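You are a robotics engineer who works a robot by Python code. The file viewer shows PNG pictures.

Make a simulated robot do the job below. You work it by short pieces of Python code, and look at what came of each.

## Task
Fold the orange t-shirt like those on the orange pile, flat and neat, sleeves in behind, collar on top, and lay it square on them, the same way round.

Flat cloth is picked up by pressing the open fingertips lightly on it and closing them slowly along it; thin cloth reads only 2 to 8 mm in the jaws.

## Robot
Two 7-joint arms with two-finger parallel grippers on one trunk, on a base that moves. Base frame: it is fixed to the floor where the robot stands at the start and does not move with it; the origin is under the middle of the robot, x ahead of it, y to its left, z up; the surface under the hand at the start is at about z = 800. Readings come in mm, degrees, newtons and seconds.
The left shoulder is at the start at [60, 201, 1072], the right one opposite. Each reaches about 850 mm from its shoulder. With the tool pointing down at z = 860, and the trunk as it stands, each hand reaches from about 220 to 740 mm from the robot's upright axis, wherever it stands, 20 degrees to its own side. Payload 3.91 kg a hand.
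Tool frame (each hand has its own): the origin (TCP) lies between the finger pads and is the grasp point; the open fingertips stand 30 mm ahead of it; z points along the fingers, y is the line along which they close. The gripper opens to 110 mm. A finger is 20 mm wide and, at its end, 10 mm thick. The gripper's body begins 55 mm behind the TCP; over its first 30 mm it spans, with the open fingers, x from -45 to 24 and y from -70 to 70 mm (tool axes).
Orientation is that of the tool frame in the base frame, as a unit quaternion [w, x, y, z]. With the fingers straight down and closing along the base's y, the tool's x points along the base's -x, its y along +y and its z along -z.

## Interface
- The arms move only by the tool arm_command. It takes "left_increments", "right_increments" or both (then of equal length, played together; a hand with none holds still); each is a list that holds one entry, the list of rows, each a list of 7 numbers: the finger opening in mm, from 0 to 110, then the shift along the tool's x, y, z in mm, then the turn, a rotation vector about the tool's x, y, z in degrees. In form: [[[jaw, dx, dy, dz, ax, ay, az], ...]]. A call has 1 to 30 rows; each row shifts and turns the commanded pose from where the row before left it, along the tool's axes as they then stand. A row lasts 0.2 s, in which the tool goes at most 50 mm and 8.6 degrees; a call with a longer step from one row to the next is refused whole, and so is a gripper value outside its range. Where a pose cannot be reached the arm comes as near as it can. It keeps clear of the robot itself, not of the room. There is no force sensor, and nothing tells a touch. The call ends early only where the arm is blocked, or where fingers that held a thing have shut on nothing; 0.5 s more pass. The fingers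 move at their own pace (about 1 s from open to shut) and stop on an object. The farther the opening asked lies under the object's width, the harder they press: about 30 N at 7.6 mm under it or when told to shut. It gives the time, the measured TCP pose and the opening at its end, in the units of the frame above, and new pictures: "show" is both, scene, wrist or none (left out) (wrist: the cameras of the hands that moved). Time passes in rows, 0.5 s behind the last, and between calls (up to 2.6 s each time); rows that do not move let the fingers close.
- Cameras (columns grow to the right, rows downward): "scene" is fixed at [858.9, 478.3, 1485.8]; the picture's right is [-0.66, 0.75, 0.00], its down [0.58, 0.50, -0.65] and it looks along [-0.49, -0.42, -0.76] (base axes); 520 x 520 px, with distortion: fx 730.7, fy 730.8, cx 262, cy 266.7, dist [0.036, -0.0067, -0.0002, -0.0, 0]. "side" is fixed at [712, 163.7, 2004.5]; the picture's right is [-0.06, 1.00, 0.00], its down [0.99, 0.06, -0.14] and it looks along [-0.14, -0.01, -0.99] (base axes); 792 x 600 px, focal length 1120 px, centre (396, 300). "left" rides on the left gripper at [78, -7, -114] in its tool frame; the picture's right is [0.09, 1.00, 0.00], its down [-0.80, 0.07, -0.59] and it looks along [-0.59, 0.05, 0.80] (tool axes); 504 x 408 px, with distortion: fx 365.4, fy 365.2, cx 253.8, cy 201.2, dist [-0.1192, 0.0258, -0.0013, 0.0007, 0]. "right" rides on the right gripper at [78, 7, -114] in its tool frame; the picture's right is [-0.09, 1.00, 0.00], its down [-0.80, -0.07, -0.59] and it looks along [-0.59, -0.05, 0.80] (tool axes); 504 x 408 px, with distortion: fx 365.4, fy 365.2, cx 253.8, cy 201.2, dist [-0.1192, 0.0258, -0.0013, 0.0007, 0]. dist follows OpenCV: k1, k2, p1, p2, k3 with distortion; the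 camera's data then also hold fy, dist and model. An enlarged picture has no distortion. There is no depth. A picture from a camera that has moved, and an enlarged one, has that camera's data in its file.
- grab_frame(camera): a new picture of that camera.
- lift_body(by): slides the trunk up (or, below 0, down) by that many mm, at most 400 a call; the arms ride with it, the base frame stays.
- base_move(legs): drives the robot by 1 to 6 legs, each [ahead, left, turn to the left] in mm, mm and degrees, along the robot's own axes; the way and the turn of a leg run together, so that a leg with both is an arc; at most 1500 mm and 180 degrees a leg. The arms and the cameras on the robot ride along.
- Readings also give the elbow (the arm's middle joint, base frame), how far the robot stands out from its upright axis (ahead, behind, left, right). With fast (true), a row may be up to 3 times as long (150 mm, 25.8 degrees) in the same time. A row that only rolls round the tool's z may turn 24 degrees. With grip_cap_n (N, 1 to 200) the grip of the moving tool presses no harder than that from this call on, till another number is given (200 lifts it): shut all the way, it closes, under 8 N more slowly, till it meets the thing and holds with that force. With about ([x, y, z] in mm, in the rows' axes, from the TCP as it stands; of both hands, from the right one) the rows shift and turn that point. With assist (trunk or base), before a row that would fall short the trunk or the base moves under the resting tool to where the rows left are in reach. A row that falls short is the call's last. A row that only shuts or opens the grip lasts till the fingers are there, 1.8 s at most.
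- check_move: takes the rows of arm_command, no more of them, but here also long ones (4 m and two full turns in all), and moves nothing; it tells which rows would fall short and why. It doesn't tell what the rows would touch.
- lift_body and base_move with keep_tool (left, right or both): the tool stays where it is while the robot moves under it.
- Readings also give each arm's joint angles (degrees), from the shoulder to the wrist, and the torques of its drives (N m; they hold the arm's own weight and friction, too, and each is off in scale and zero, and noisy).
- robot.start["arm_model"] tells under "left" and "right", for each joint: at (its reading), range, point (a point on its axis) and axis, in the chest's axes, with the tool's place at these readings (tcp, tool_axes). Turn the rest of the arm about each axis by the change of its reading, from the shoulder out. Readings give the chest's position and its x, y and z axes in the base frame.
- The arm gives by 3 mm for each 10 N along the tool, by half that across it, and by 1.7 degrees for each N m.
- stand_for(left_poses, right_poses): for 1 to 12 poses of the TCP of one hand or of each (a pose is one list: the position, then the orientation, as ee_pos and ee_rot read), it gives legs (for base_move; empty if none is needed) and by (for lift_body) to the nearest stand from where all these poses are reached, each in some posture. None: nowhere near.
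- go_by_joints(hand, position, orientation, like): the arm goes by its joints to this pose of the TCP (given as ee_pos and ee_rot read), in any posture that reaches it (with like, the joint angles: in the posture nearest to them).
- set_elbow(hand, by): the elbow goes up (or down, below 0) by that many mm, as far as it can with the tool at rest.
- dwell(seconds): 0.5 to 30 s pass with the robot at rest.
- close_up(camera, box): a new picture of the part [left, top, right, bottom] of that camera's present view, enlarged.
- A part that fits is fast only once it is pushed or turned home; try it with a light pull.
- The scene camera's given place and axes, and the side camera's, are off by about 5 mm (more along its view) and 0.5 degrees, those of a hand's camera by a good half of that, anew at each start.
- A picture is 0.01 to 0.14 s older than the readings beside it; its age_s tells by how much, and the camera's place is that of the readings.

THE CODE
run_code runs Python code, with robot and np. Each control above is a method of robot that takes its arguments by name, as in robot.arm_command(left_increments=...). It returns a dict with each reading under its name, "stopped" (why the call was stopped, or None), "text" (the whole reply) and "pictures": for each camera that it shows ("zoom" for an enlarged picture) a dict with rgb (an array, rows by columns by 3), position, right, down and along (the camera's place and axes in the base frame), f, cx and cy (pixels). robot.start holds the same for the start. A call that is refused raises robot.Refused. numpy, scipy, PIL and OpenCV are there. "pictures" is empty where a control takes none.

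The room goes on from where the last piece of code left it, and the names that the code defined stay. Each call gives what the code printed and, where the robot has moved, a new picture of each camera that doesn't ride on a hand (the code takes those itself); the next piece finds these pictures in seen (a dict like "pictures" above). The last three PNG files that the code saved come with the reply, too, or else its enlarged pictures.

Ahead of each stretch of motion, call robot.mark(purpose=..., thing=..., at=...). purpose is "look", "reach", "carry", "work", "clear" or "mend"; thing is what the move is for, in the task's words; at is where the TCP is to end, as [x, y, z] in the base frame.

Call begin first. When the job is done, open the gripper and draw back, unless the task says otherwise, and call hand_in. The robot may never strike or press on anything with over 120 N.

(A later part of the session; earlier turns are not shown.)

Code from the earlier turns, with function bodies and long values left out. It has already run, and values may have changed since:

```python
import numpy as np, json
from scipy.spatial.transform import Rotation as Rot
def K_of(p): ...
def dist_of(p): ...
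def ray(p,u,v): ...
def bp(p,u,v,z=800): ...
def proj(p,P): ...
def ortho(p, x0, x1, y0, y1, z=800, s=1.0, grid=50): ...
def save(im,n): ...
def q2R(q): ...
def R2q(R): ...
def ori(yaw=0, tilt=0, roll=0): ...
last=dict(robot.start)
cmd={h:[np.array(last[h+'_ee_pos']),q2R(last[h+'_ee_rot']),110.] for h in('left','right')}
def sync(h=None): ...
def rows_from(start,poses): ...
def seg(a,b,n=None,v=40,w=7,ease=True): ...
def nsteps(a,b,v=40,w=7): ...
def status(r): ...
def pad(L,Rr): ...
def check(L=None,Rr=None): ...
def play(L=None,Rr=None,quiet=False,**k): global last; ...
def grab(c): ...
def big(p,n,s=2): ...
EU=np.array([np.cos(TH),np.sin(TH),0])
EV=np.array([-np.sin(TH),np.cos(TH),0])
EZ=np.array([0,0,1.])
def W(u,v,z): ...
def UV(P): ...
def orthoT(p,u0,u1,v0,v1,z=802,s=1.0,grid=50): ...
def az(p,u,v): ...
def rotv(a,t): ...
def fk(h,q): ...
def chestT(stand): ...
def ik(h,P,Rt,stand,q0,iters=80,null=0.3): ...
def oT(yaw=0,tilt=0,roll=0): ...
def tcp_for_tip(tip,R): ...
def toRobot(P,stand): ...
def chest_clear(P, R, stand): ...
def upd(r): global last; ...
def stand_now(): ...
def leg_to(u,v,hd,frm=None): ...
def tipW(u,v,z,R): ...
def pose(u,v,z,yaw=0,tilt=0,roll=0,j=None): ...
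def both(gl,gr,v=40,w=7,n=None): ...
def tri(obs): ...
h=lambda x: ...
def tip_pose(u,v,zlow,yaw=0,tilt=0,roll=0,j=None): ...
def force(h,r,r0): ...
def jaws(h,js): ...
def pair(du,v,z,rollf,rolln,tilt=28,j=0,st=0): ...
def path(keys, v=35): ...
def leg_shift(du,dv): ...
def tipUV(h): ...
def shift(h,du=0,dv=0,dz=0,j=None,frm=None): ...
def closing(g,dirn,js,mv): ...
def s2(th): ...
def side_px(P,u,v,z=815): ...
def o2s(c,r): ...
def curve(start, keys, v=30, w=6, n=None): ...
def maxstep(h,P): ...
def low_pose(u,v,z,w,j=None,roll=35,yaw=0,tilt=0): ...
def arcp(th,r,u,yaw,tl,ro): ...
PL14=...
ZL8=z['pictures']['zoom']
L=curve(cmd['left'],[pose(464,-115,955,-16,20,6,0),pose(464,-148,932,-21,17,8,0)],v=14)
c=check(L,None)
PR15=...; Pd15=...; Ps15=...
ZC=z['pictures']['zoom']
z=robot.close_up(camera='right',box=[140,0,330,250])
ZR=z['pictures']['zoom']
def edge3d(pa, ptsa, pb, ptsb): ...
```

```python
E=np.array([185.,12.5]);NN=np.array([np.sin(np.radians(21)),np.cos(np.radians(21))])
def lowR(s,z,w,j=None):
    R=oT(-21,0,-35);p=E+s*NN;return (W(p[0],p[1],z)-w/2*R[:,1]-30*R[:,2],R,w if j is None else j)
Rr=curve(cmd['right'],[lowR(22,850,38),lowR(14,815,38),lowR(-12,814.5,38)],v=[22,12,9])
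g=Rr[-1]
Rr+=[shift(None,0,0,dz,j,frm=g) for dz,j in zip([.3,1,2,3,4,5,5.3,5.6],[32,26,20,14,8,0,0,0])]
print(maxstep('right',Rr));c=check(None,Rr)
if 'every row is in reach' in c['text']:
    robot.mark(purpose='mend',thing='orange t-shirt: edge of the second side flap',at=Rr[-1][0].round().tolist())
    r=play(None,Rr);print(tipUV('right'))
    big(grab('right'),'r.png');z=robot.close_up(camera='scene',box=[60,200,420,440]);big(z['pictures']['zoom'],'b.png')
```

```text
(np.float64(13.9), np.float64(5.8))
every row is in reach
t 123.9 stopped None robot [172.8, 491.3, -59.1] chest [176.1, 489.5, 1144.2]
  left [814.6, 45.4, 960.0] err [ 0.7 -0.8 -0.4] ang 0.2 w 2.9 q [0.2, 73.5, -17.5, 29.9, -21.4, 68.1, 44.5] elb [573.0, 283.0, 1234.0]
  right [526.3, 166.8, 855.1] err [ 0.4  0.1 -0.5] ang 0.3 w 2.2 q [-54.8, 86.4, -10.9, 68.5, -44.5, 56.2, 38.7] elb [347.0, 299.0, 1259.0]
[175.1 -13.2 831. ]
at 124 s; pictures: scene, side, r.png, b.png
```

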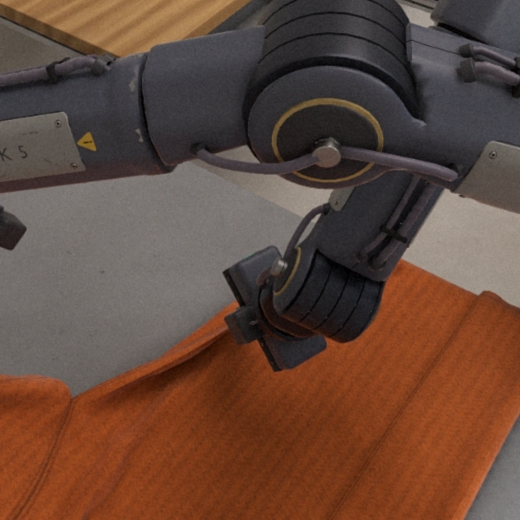

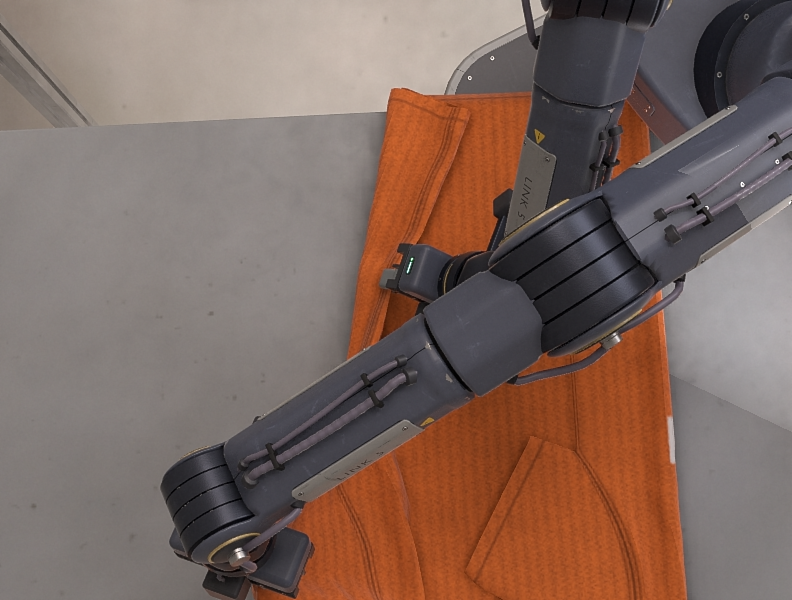

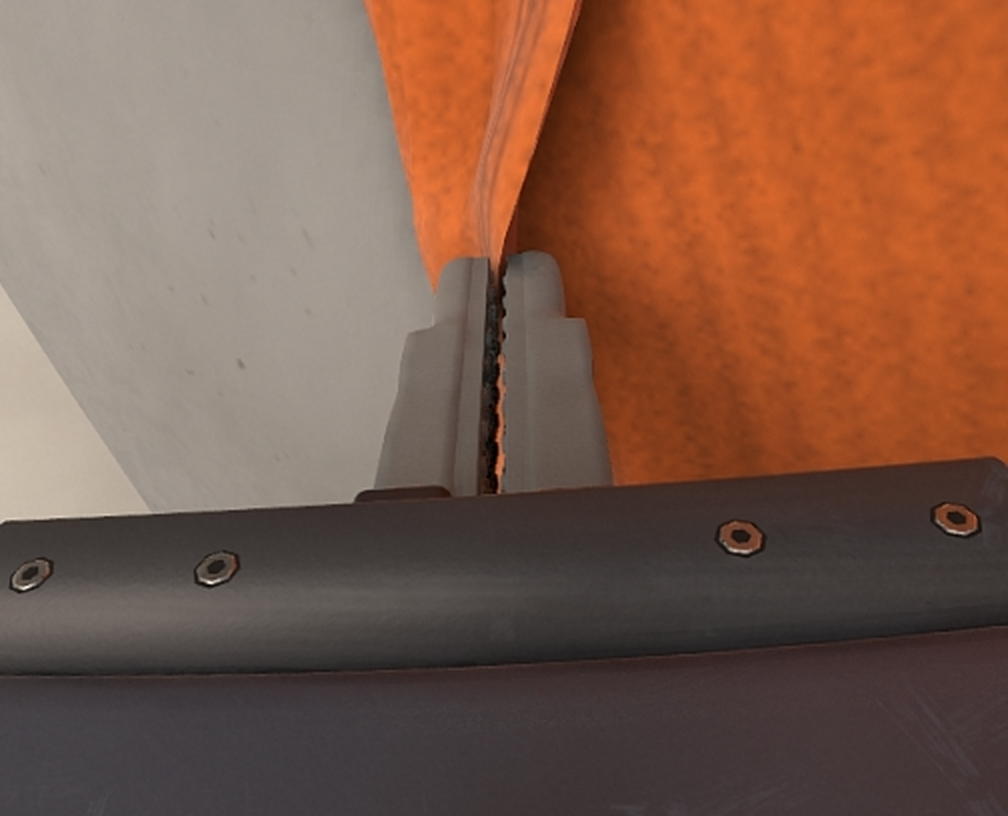

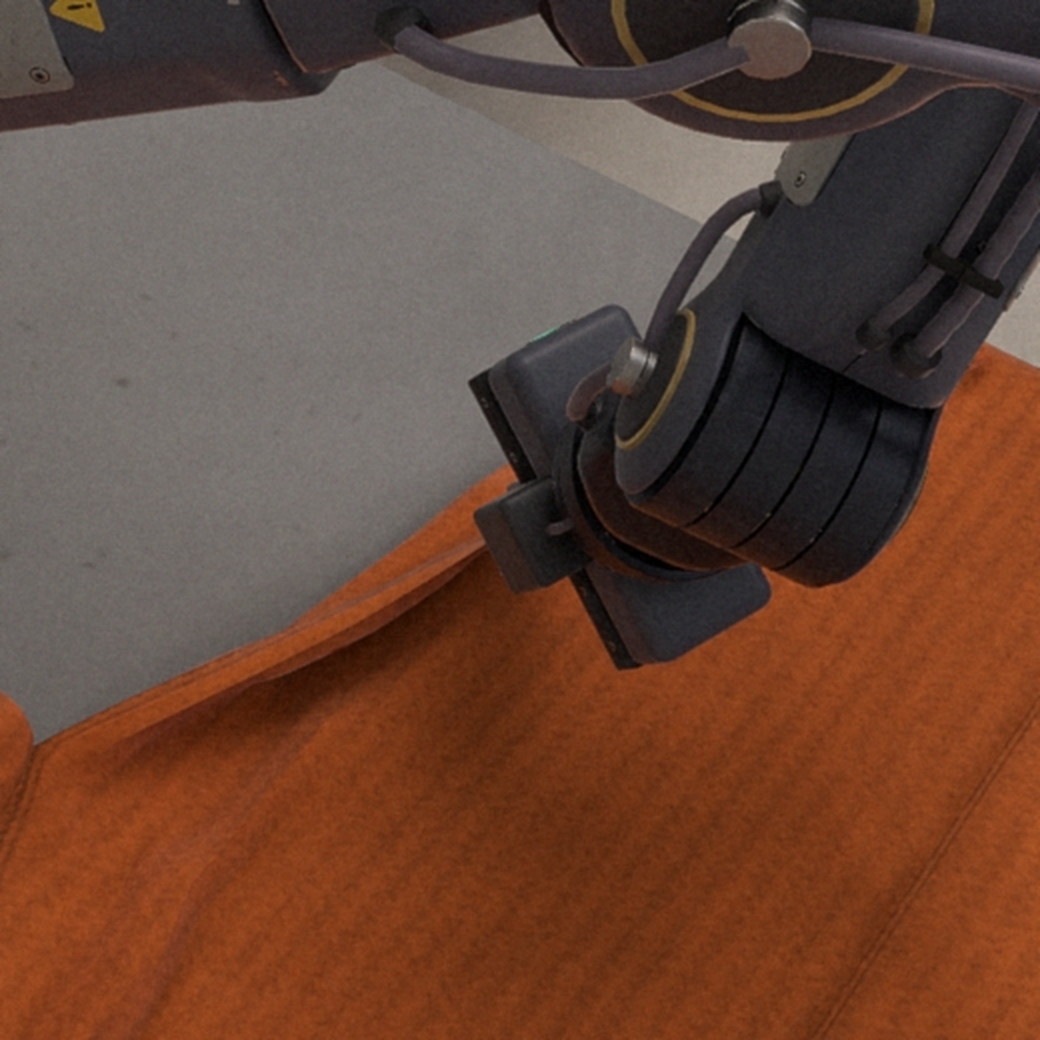

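```python
n=20
L=curve(cmd['left'],[pose(464,-85,955,-12,23,4,0),pose(465,0,975,0,26,-3,0),pose(466,90,945,14,20,-13,0),pose(467,150,880,24,13,-23,0),pose(468,170,838,29,9,-28,0)],n=n)
Rr=[tuple(cmd['right'])]*3+curve(cmd['right'],[pose(177,12,852,-12,0,-33,0),pose(179,48,848,-4,0,-35,0),pose(180,68,824,0,0,-38,0)],n=n-3)
print(maxstep('left',L),maxstep('right',Rr),[int(np.linalg.norm(a[0]+30*a[1][:,2]-b[0]-30*b[1][:,2])) for a,b in zip(L,Rr)])
c=check(L,Rr)
if 'every row is in reach' in c['text']:
    robot.mark(purpose='work',thing='orange t-shirt: fold the second side and sleeve onto the back',at=L[-1][0].round().tolist())
    r=play(L,Rr)
    PL16=grab('left');big(PL16,'l.png');save(orthoT(PL16,420,680,-40,300,z=808,s=3,grid=20),'b.png');save(orthoT(grab('side'),-100,560,-100,350,z=808,s=1.5),'a.png')
```

```text
(np.float64(23.5), np.float64(4.1)) (np.float64(8.1), np.float64(1.6)) [330, 327, 324, 321, 318, 316, 315, 314, 313, 311, 310, 309, 308, 306, 304, 304, 304, 304, 305, 305]
every row is in reach
t 131.6 stopped None robot [172.8, 491.3, -59.1] chest [176.0, 491.0, 1144.1]
  left [780.1, 372.5, 864.5] err [-0.6 -0.5  0.3] ang 0.3 w 2.9 q [25.2, 41.6, -21.4, 114.2, -25.8, -16.6, 82.7] elb [633.0, 461.0, 1349.0]
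  right [515.4, 249.3, 847.4] err [-0.  -0.4 -0.2] ang 0.3 w 2.2 q [-68.4, 85.2, -12.0, 83.0, -54.2, 44.2, 44.1] elb [339.0, 377.0, 1278.1]
at 132 s; pictures: scene, side, l.png, b.png, a.png
```

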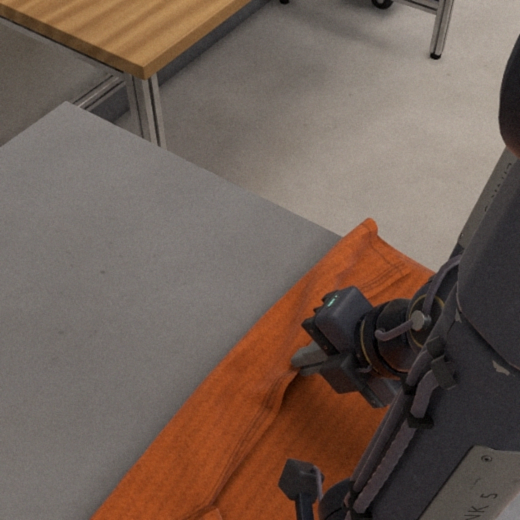

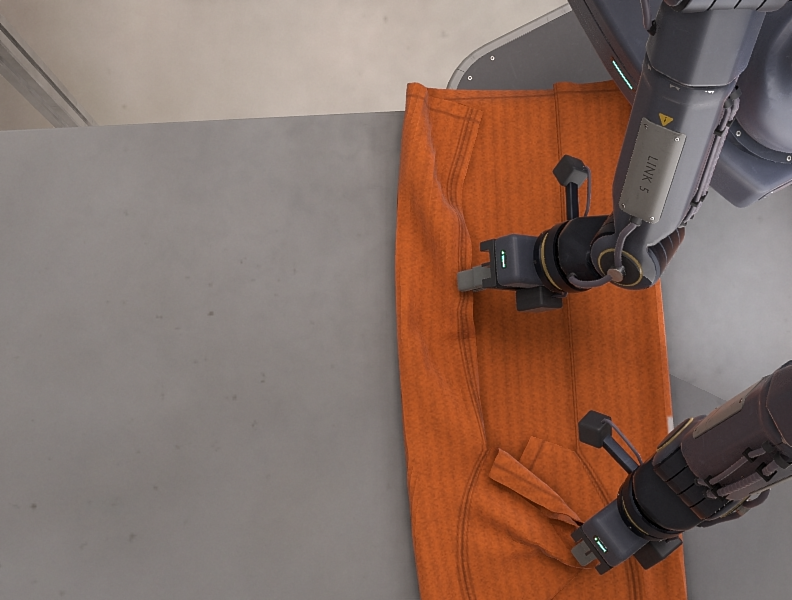

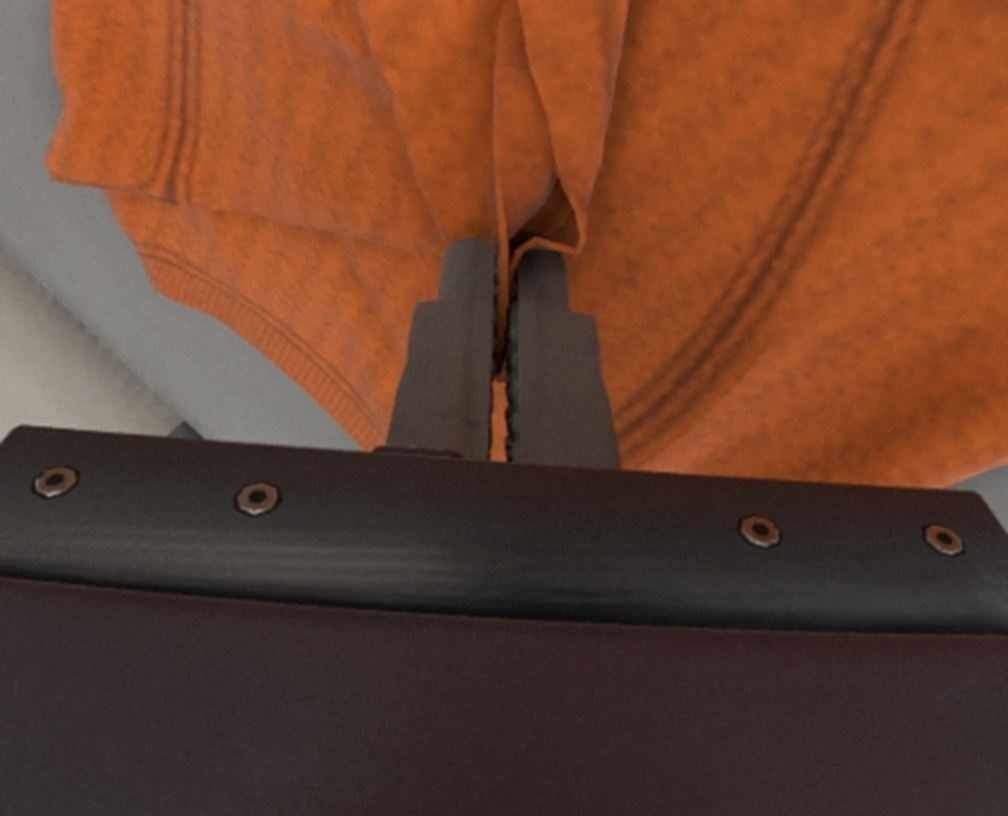

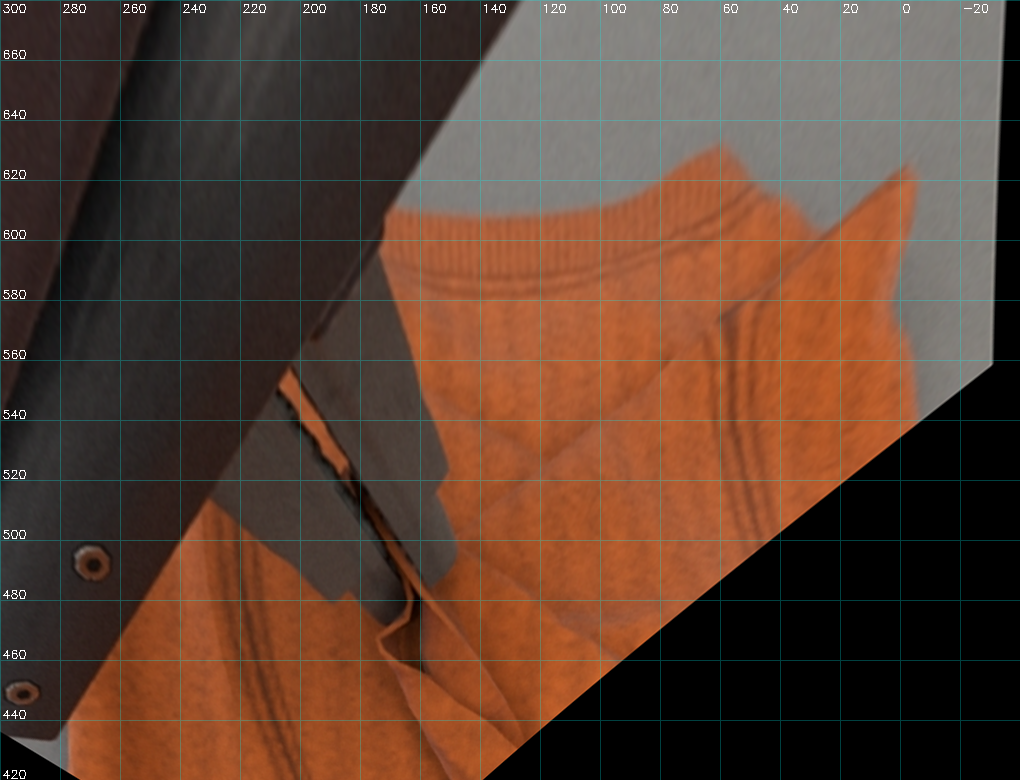

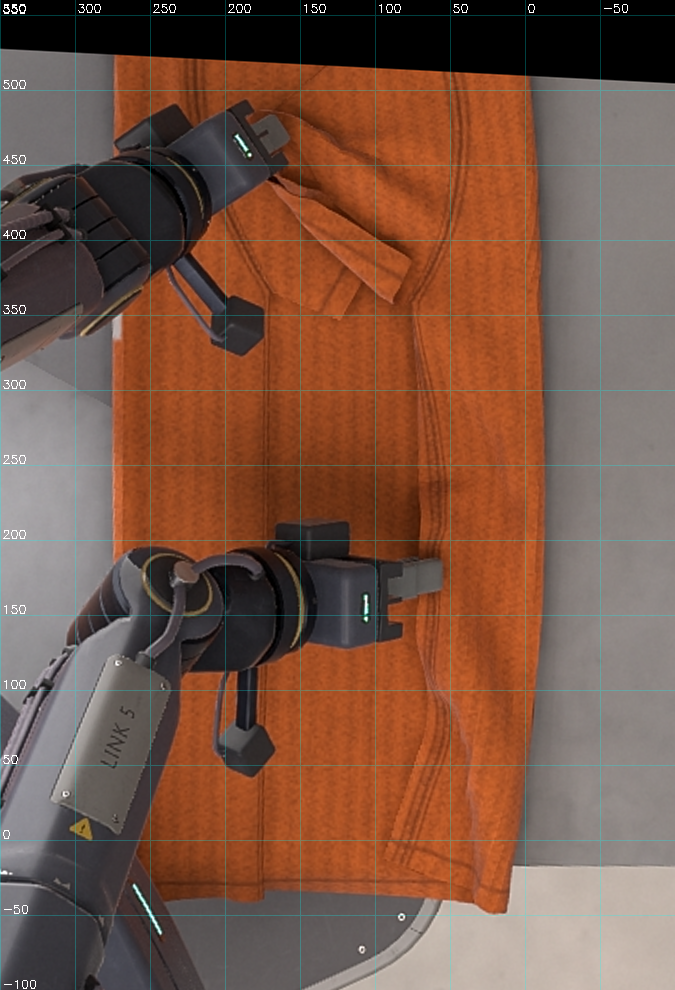

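```python
n=10
L=curve(cmd['left'],[pose(471,178,828,30,8,-29,0),pose(472,181,823,30,8,-30,0)],n=n)
Rr=curve(cmd['right'],[pose(172,66,842,0,0,-38,0),pose(154,72,842,0,0,-38,0),pose(150,81,823,0,0,-40,0)],n=n)
r=play(L,Rr)
PL17=grab('left');big(grab('right'),'r.png');save(orthoT(grab('side'),-100,560,-100,350,z=808,s=1.5),'a.png')
z=robot.close_up(camera='side',box=[370,60,570,330]);save(orthoT(z['pictures']['zoom'],-70,220,-30,160,z=810,s=3.5,grid=20),'b.png')
```

```text
t 134.3 stopped None robot [172.8, 491.3, -59.1] chest [176.0, 491.1, 1144.1]
  left [783.7, 384.8, 848.8] err [ 0.6 -0.4  0.1] ang 0.4 w 2.9 q [31.0, 43.5, -18.6, 113.8, -28.6, -20.7, 83.0] elb [648.0, 474.0, 1333.0]
  right [484.4, 259.7, 845.8] err [ 0.3 -0.4 -0.2] ang 0.1 w 2.2 q [-73.0, 84.6, -13.7, 89.7, -55.3, 42.0, 50.5] elb [332.1, 402.0, 1285.1]
at 134 s; pictures: scene, side, r.png, a.png, b.png
```

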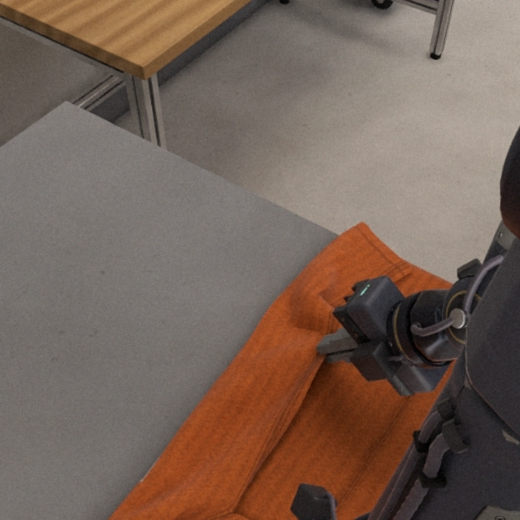

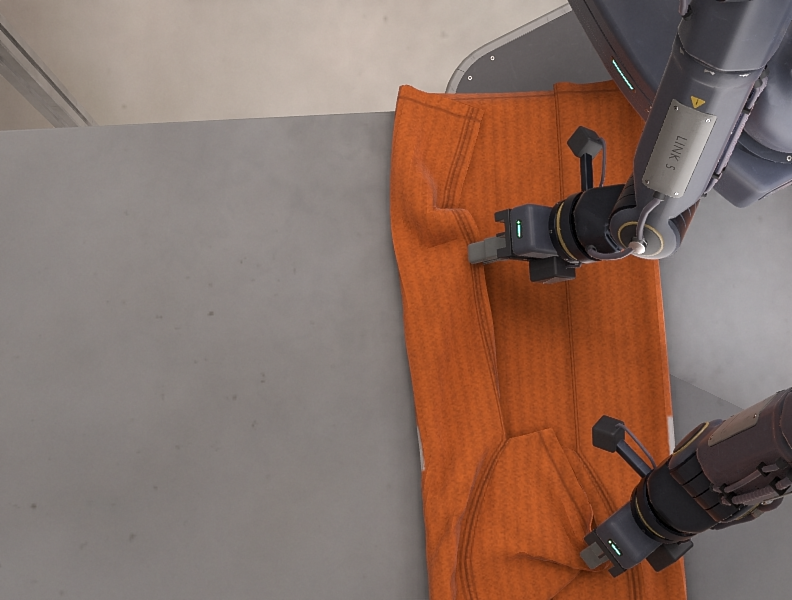

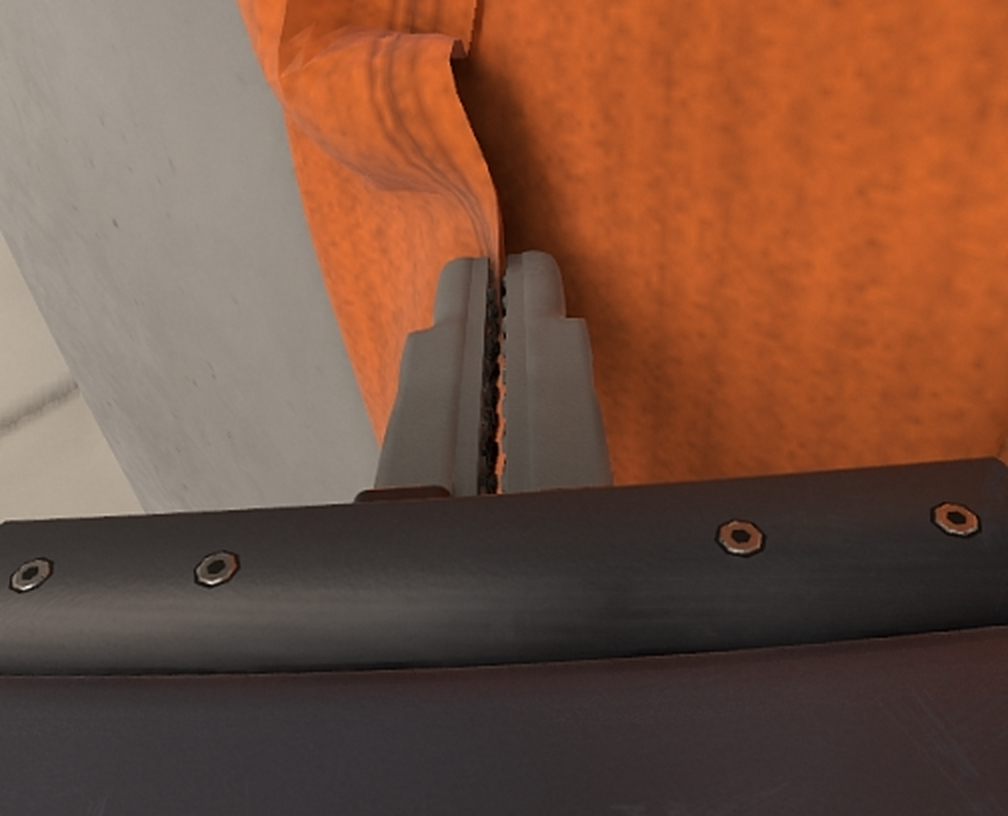

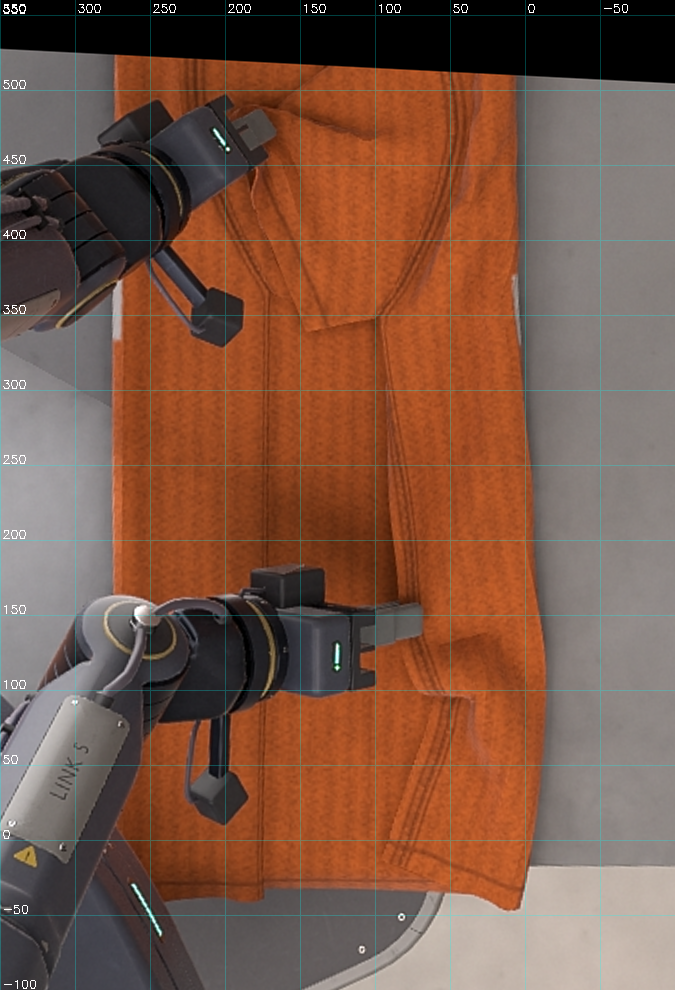

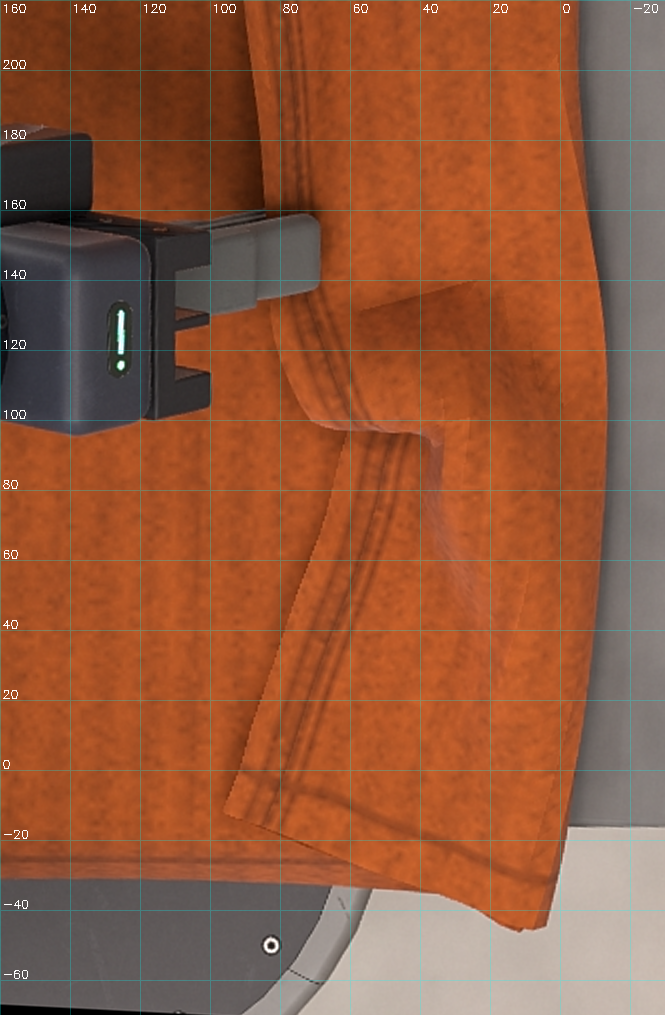

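```python
g=tuple(cmd['right']);back=lambda g,d,j:(g[0]-d*g[1][:,2],g[1],j)
Rr=[back(g,.3,14),back(g,1,14),back(g,3,14),back(g,10,14),back(g,22,14)]
Rr+=curve(Rr[-1],[pose(100,85,865,0,0,-15,0),tip_pose(47,66,830,0,0,0,0),tip_pose(46,66,809,0,0,0,0),tip_pose(46,66,804.3,0,0,0,0)],v=[25,25,12,4])
L=[tuple(cmd['left'])]*4+curve(cmd['left'],[pose(472,180,812.5,30,8,-28,0)],n=5)
robot.mark(purpose='mend',thing='orange t-shirt: ruck in the side flap at the hem',at=W(8,77,835).round().tolist())
r0=dict(last);r=play(L,Rr);print(force('left',r,r0))
big(grab('right'),'r.png')
```

```text
t 138.6 stopped None robot [172.8, 491.3, -59.1] chest [175.5, 490.3, 1144.1]
  left [783.8, 382.9, 839.6] err [ 0.  -0.6  0.9] ang 0.2 w 2.9 q [30.4, 45.1, -18.8, 112.3, -27.9, -19.0, 82.9] elb [651.0, 468.0, 1327.1]
  right [384.7, 214.1, 834.9] err [ 0.2 -0.5  0.6] ang 0.2 w 0.0 q [-32.5, 67.1, 1.1, 107.5, -48.3, 24.0, 15.1] elb [263.0, 169.0, 1325.0]
[-0.8 -0.3  2.2]
at 139 s; pictures: scene, side, r.png
```

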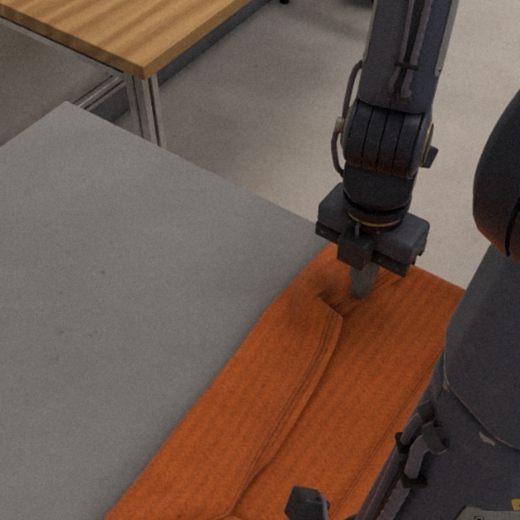

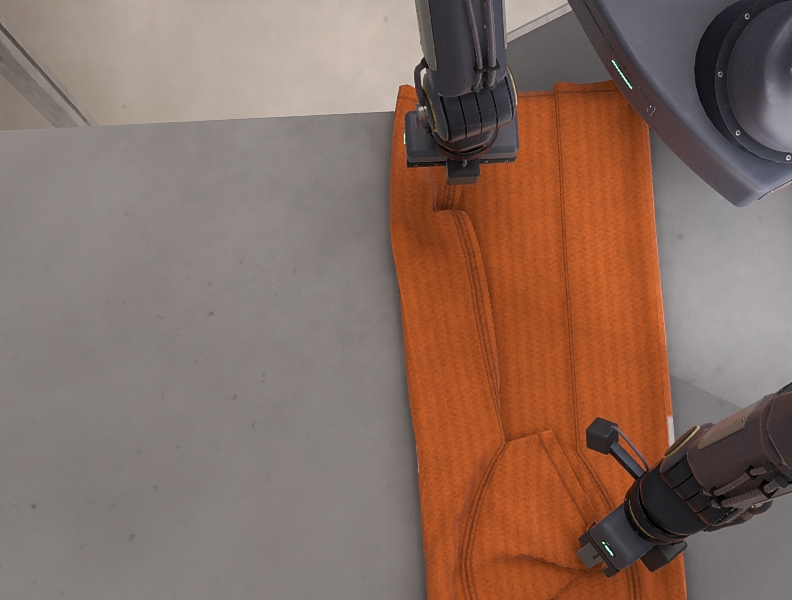

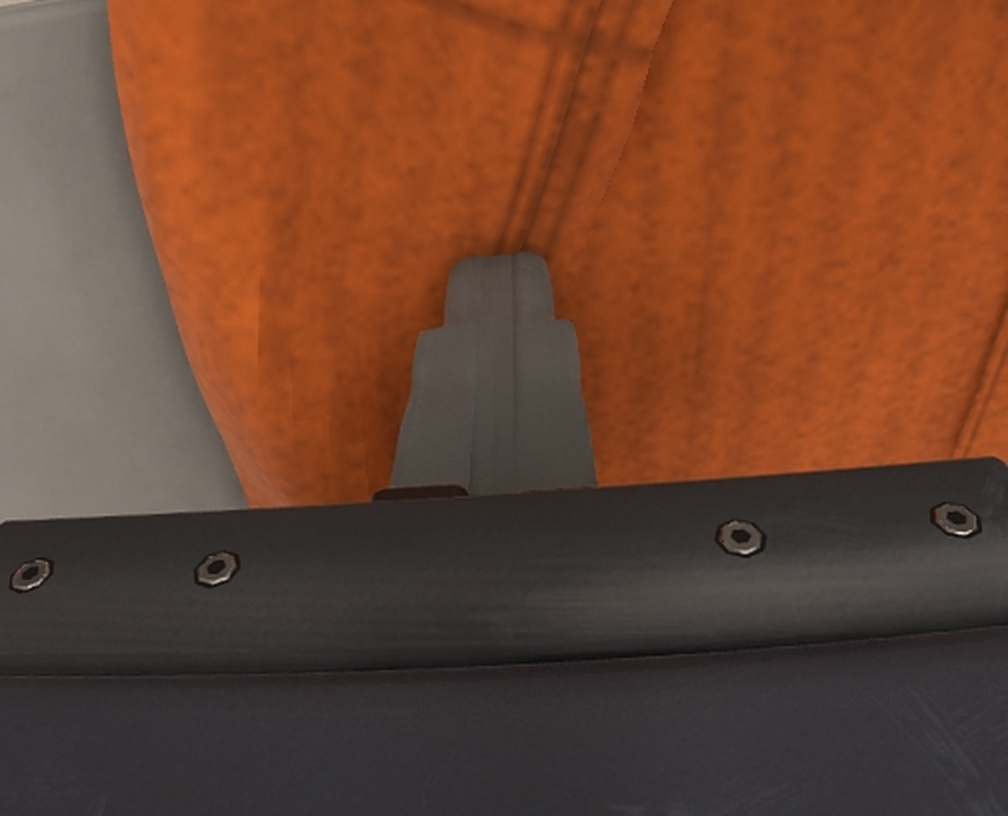

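```python
L=[shift('left',0,0,-1),shift('left',0,0,-2)]
Rr=[tuple(cmd['right'])]+curve(cmd['right'],[tip_pose(30,71,804.3,0,0,0,0)],n=4)
r=play(L,Rr)
big(grab('right'),'r.png');save(orthoT(grab('side'),-100,560,-100,350,z=808,s=1.5),'a.png')
```

```text
t 139.9 stopped None robot [172.8, 491.3, -59.1] chest [175.4, 490.4, 1144.1]
  left [784.0, 383.2, 838.0] err [ 0.2 -0.3  1.3] ang 0.3 w 2.9 q [30.7, 45.4, -18.7, 112.1, -28.0, -19.2, 82.9] elb [652.0, 468.0, 1325.0]
  right [368.0, 217.4, 834.9] err [-0.  -0.5  0.6] ang 0.3 w 0.0 q [-33.8, 66.1, -1.1, 111.0, -49.5, 20.8, 17.0] elb [262.0, 175.0, 1332.0]
at 140 s; pictures: scene, side, r.png, a.png
```

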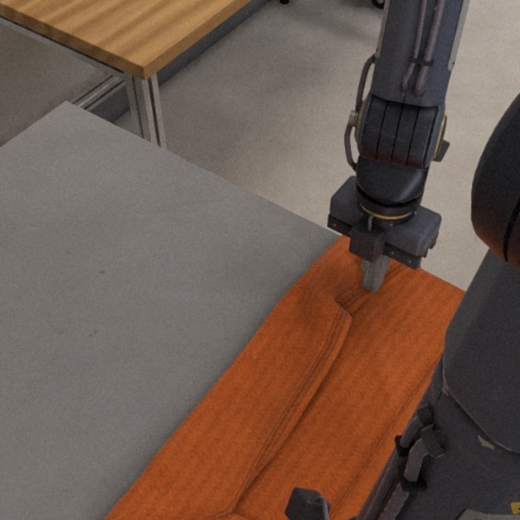

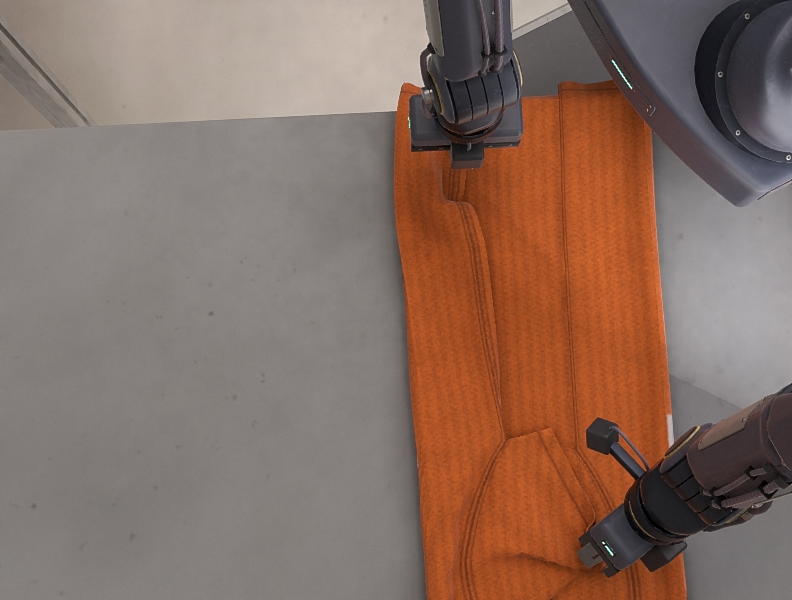

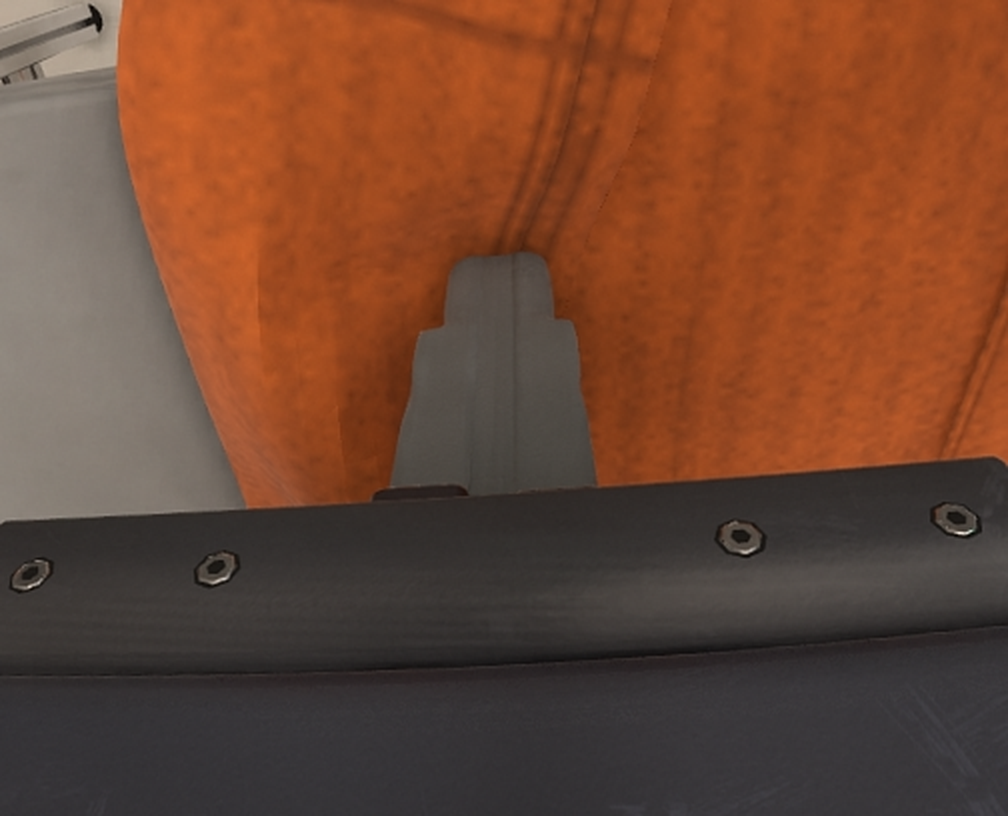

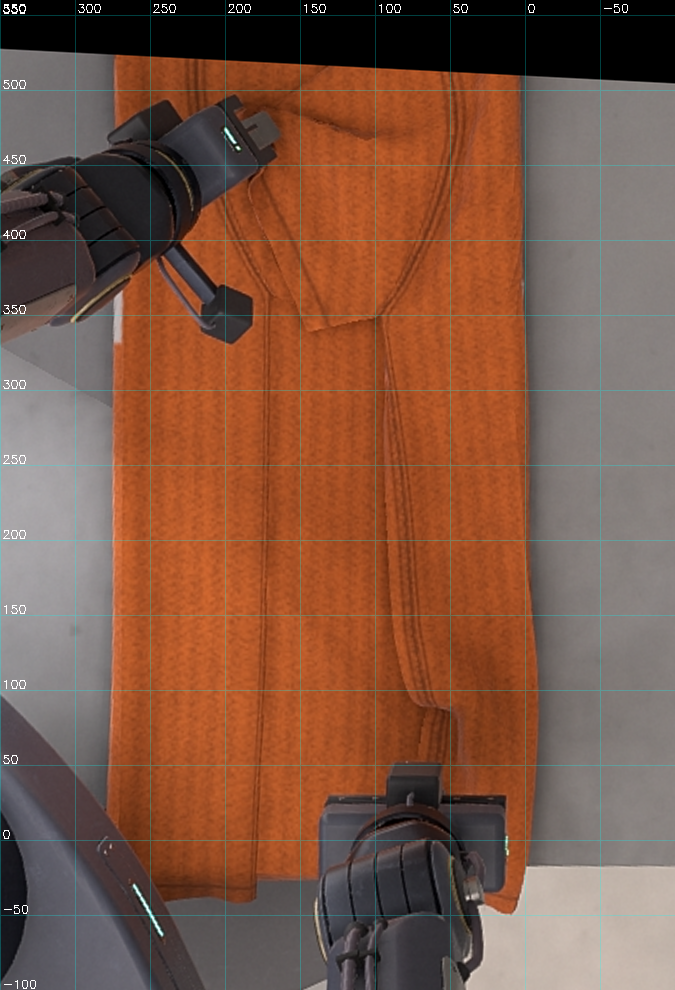

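```python
Rr=curve(cmd['right'],[tip_pose(26,72,805.4,0,0,0,0),tip_pose(8,76,805.4,0,0,0,0),tip_pose(6,76,812,0,0,0,0),tip_pose(-5,70,860,0,0,0,0),tip_pose(-50,60,915,0,0,0,30)],v=[4,5,6,20,25])
g=tuple(cmd['left'])
L=[g]*7+[shift('left',0,0,5,0),shift('left',0,0,9,12),shift('left',0,1,10,22),shift('left',-1,4,10,22),shift('left',-5,14,11,22),shift('left',-10,28,16,22),shift('left',-15,42,32,22)]
L+=curve(L[-1],[pose(420,200,930,10,12,-10,30),pose(380,150,1040,0,17,0,40)],v=28)
c=check(L,Rr)
if 'every row is in reach' in c['text']:
    r=play(L,Rr)
    PL18=grab('left');Pd18=grab('side');big(grab('right'),'r.png');save(orthoT(Pd18,-100,560,-100,350,z=808,s=1.5),'a.png');save(orthoT(PL18,400,700,-60,330,z=808,s=2.5),'b.png')
```

```text
every row is in reach
t 145.4 stopped None robot [172.8, 491.3, -59.1] chest [174.7, 490.1, 1144.1]
  left [698.7, 333.2, 1069.4] err [ 0.2 -0.6  0.7] ang 0.2 w 39.9 q [0.3, 12.0, -12.4, 113.0, -42.8, 47.6, 79.4] elb [510.0, 542.0, 1455.0]
  right [289.8, 197.4, 944.5] err [ 0.1 -0.8 -0.5] ang 0.2 w 30.0 q [-24.2, 40.3, 6.3, 127.0, -45.3, 31.0, 6.7] elb [131.0, 163.0, 1417.0]
at 145 s; pictures: scene, side, r.png, a.png, b.png
```

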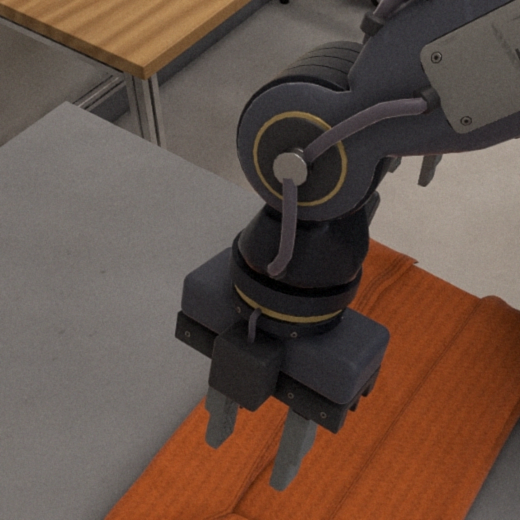

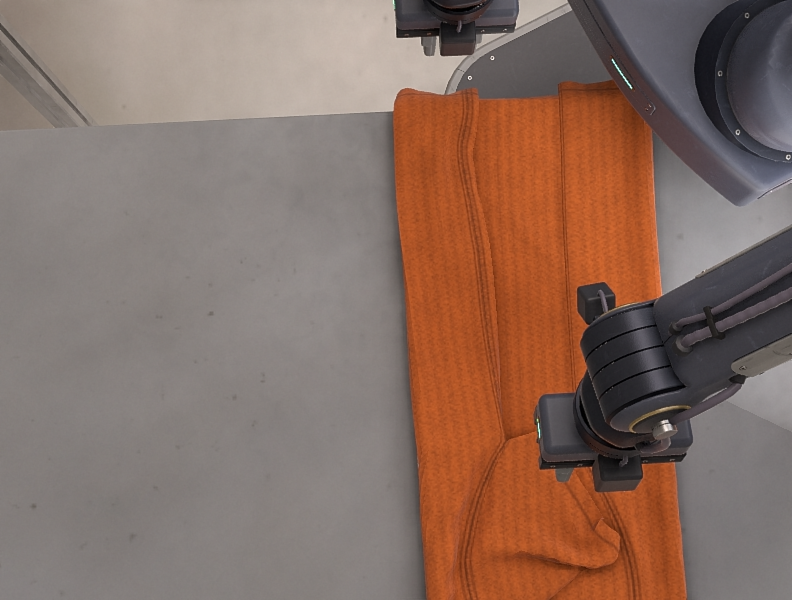

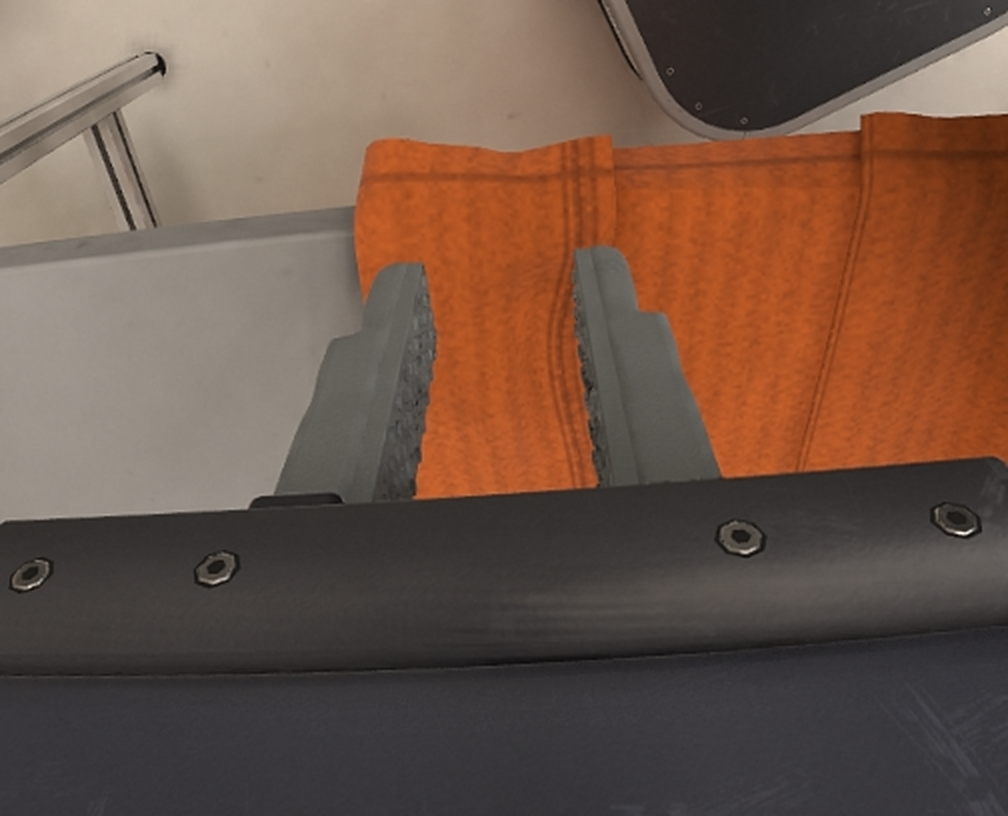

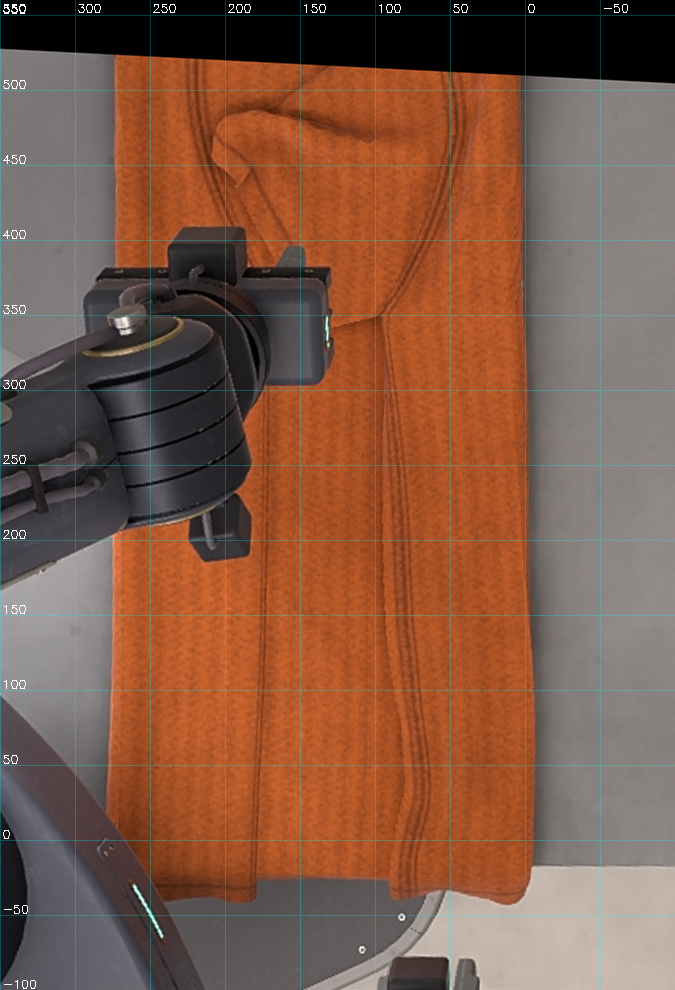

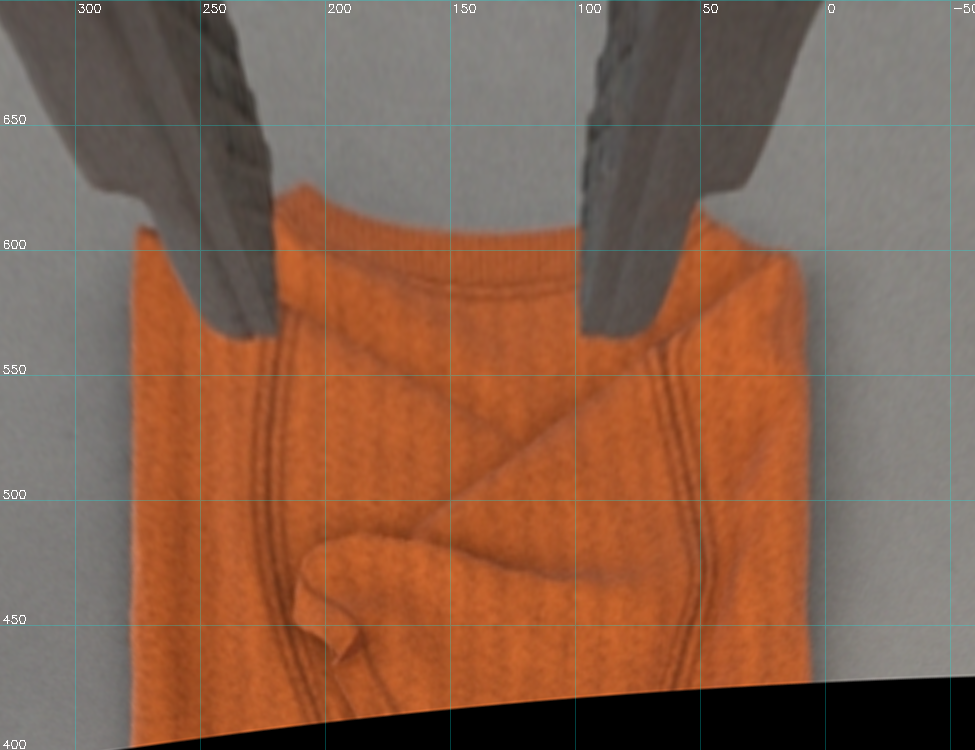

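```python
z=robot.close_up(camera='left',box=[130,0,390,170]);ZL9=z['pictures']['zoom'];big(ZL9,'a.png')
z=robot.close_up(camera='side',box=[470,450,670,600]);ZS4=z['pictures']['zoom'];save(ZS4['rgb'],'b.png')
```

```text
at 145 s; pictures: a.png, b.png
```

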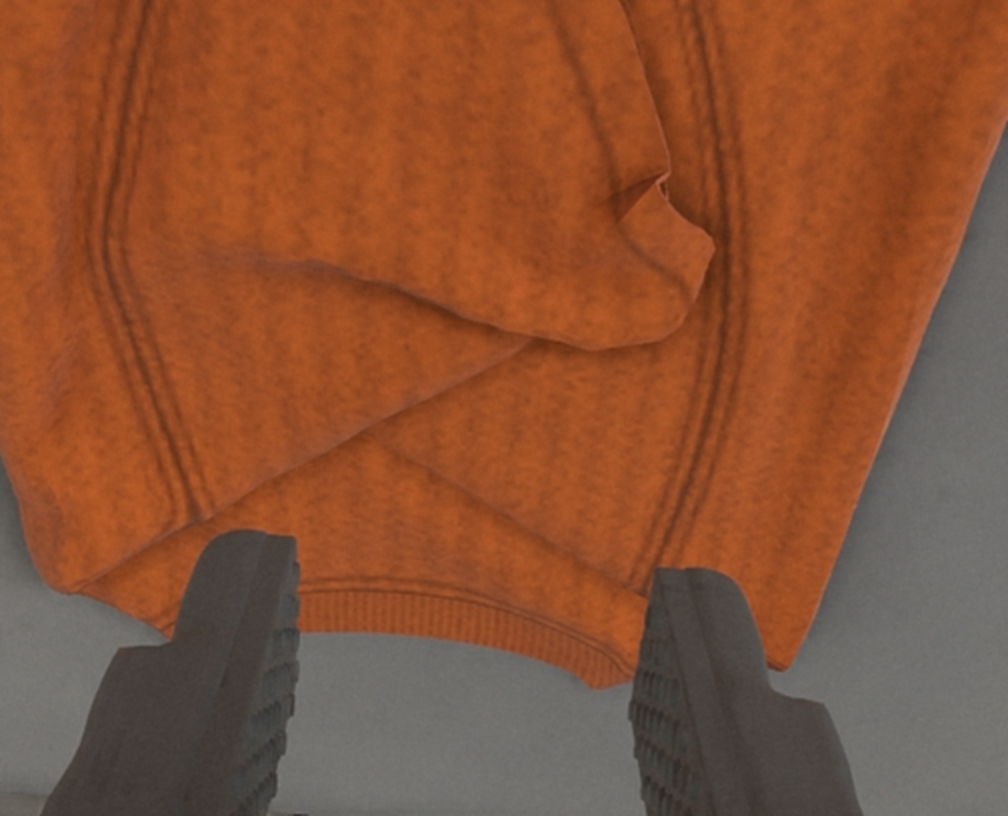

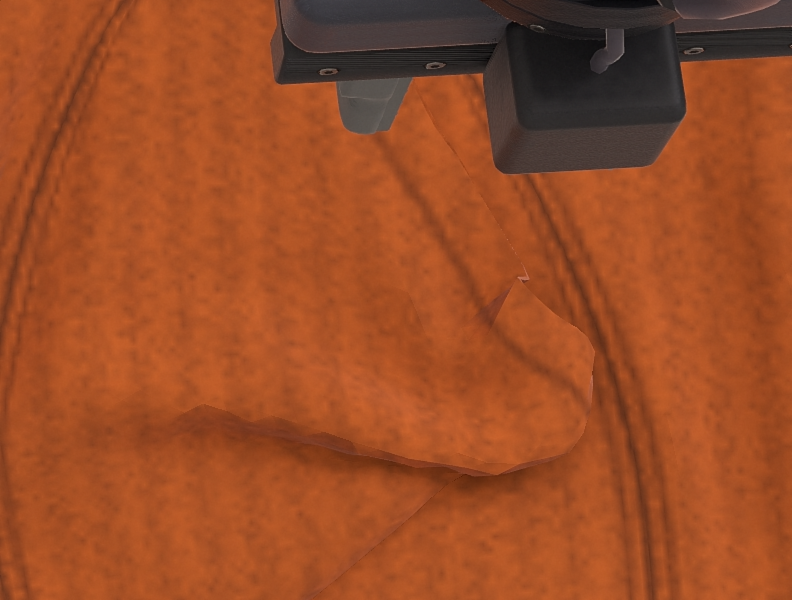

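```python
def oS(h,tau,yaw=0):
    t=np.radians(tau);z=np.sin(t)*EU-np.cos(t)*EZ;x=EV if h=='left' else -EV
    return Rot.from_euler('z',yaw,degrees=True).as_matrix()@np.stack([x,np.cross(z,x),z],1)
def sp(h,u,v,z,tau,j,yaw=0):
    R=oS(h,tau,yaw);return (W(u,v,z)-30*R[:,2],R,j)
VL,VR=226,52
robot.mark(purpose='reach',thing='orange t-shirt, hem',at=W(-50,VL,823).round().tolist())
lg=leg_to(-540,139,0);print(lg)
r=robot.base_move(legs=[lg]);upd(r);print(r['stopped'],stand_now(),tipUV('left'),tipUV('right'))
gl=sp('left',-85,VL,830,62,80);gr=sp('right',-85,VR,830,62,80)
L,Rr=both(gl,gr);print(len(L));c=check(L,Rr)
```

```text
[-235.16172744464643, -431.29106246134967, 65.26942626263266]
None (np.float64(-537.4996553686289), np.float64(136.2047006479778), np.float64(0.9614616861555536), np.float64(1144.1)) [-135.3  518.7 1041. ] [-225.8   89.3  914.6]
28
every row is in reach
at 148 s; pictures: scene, side
```

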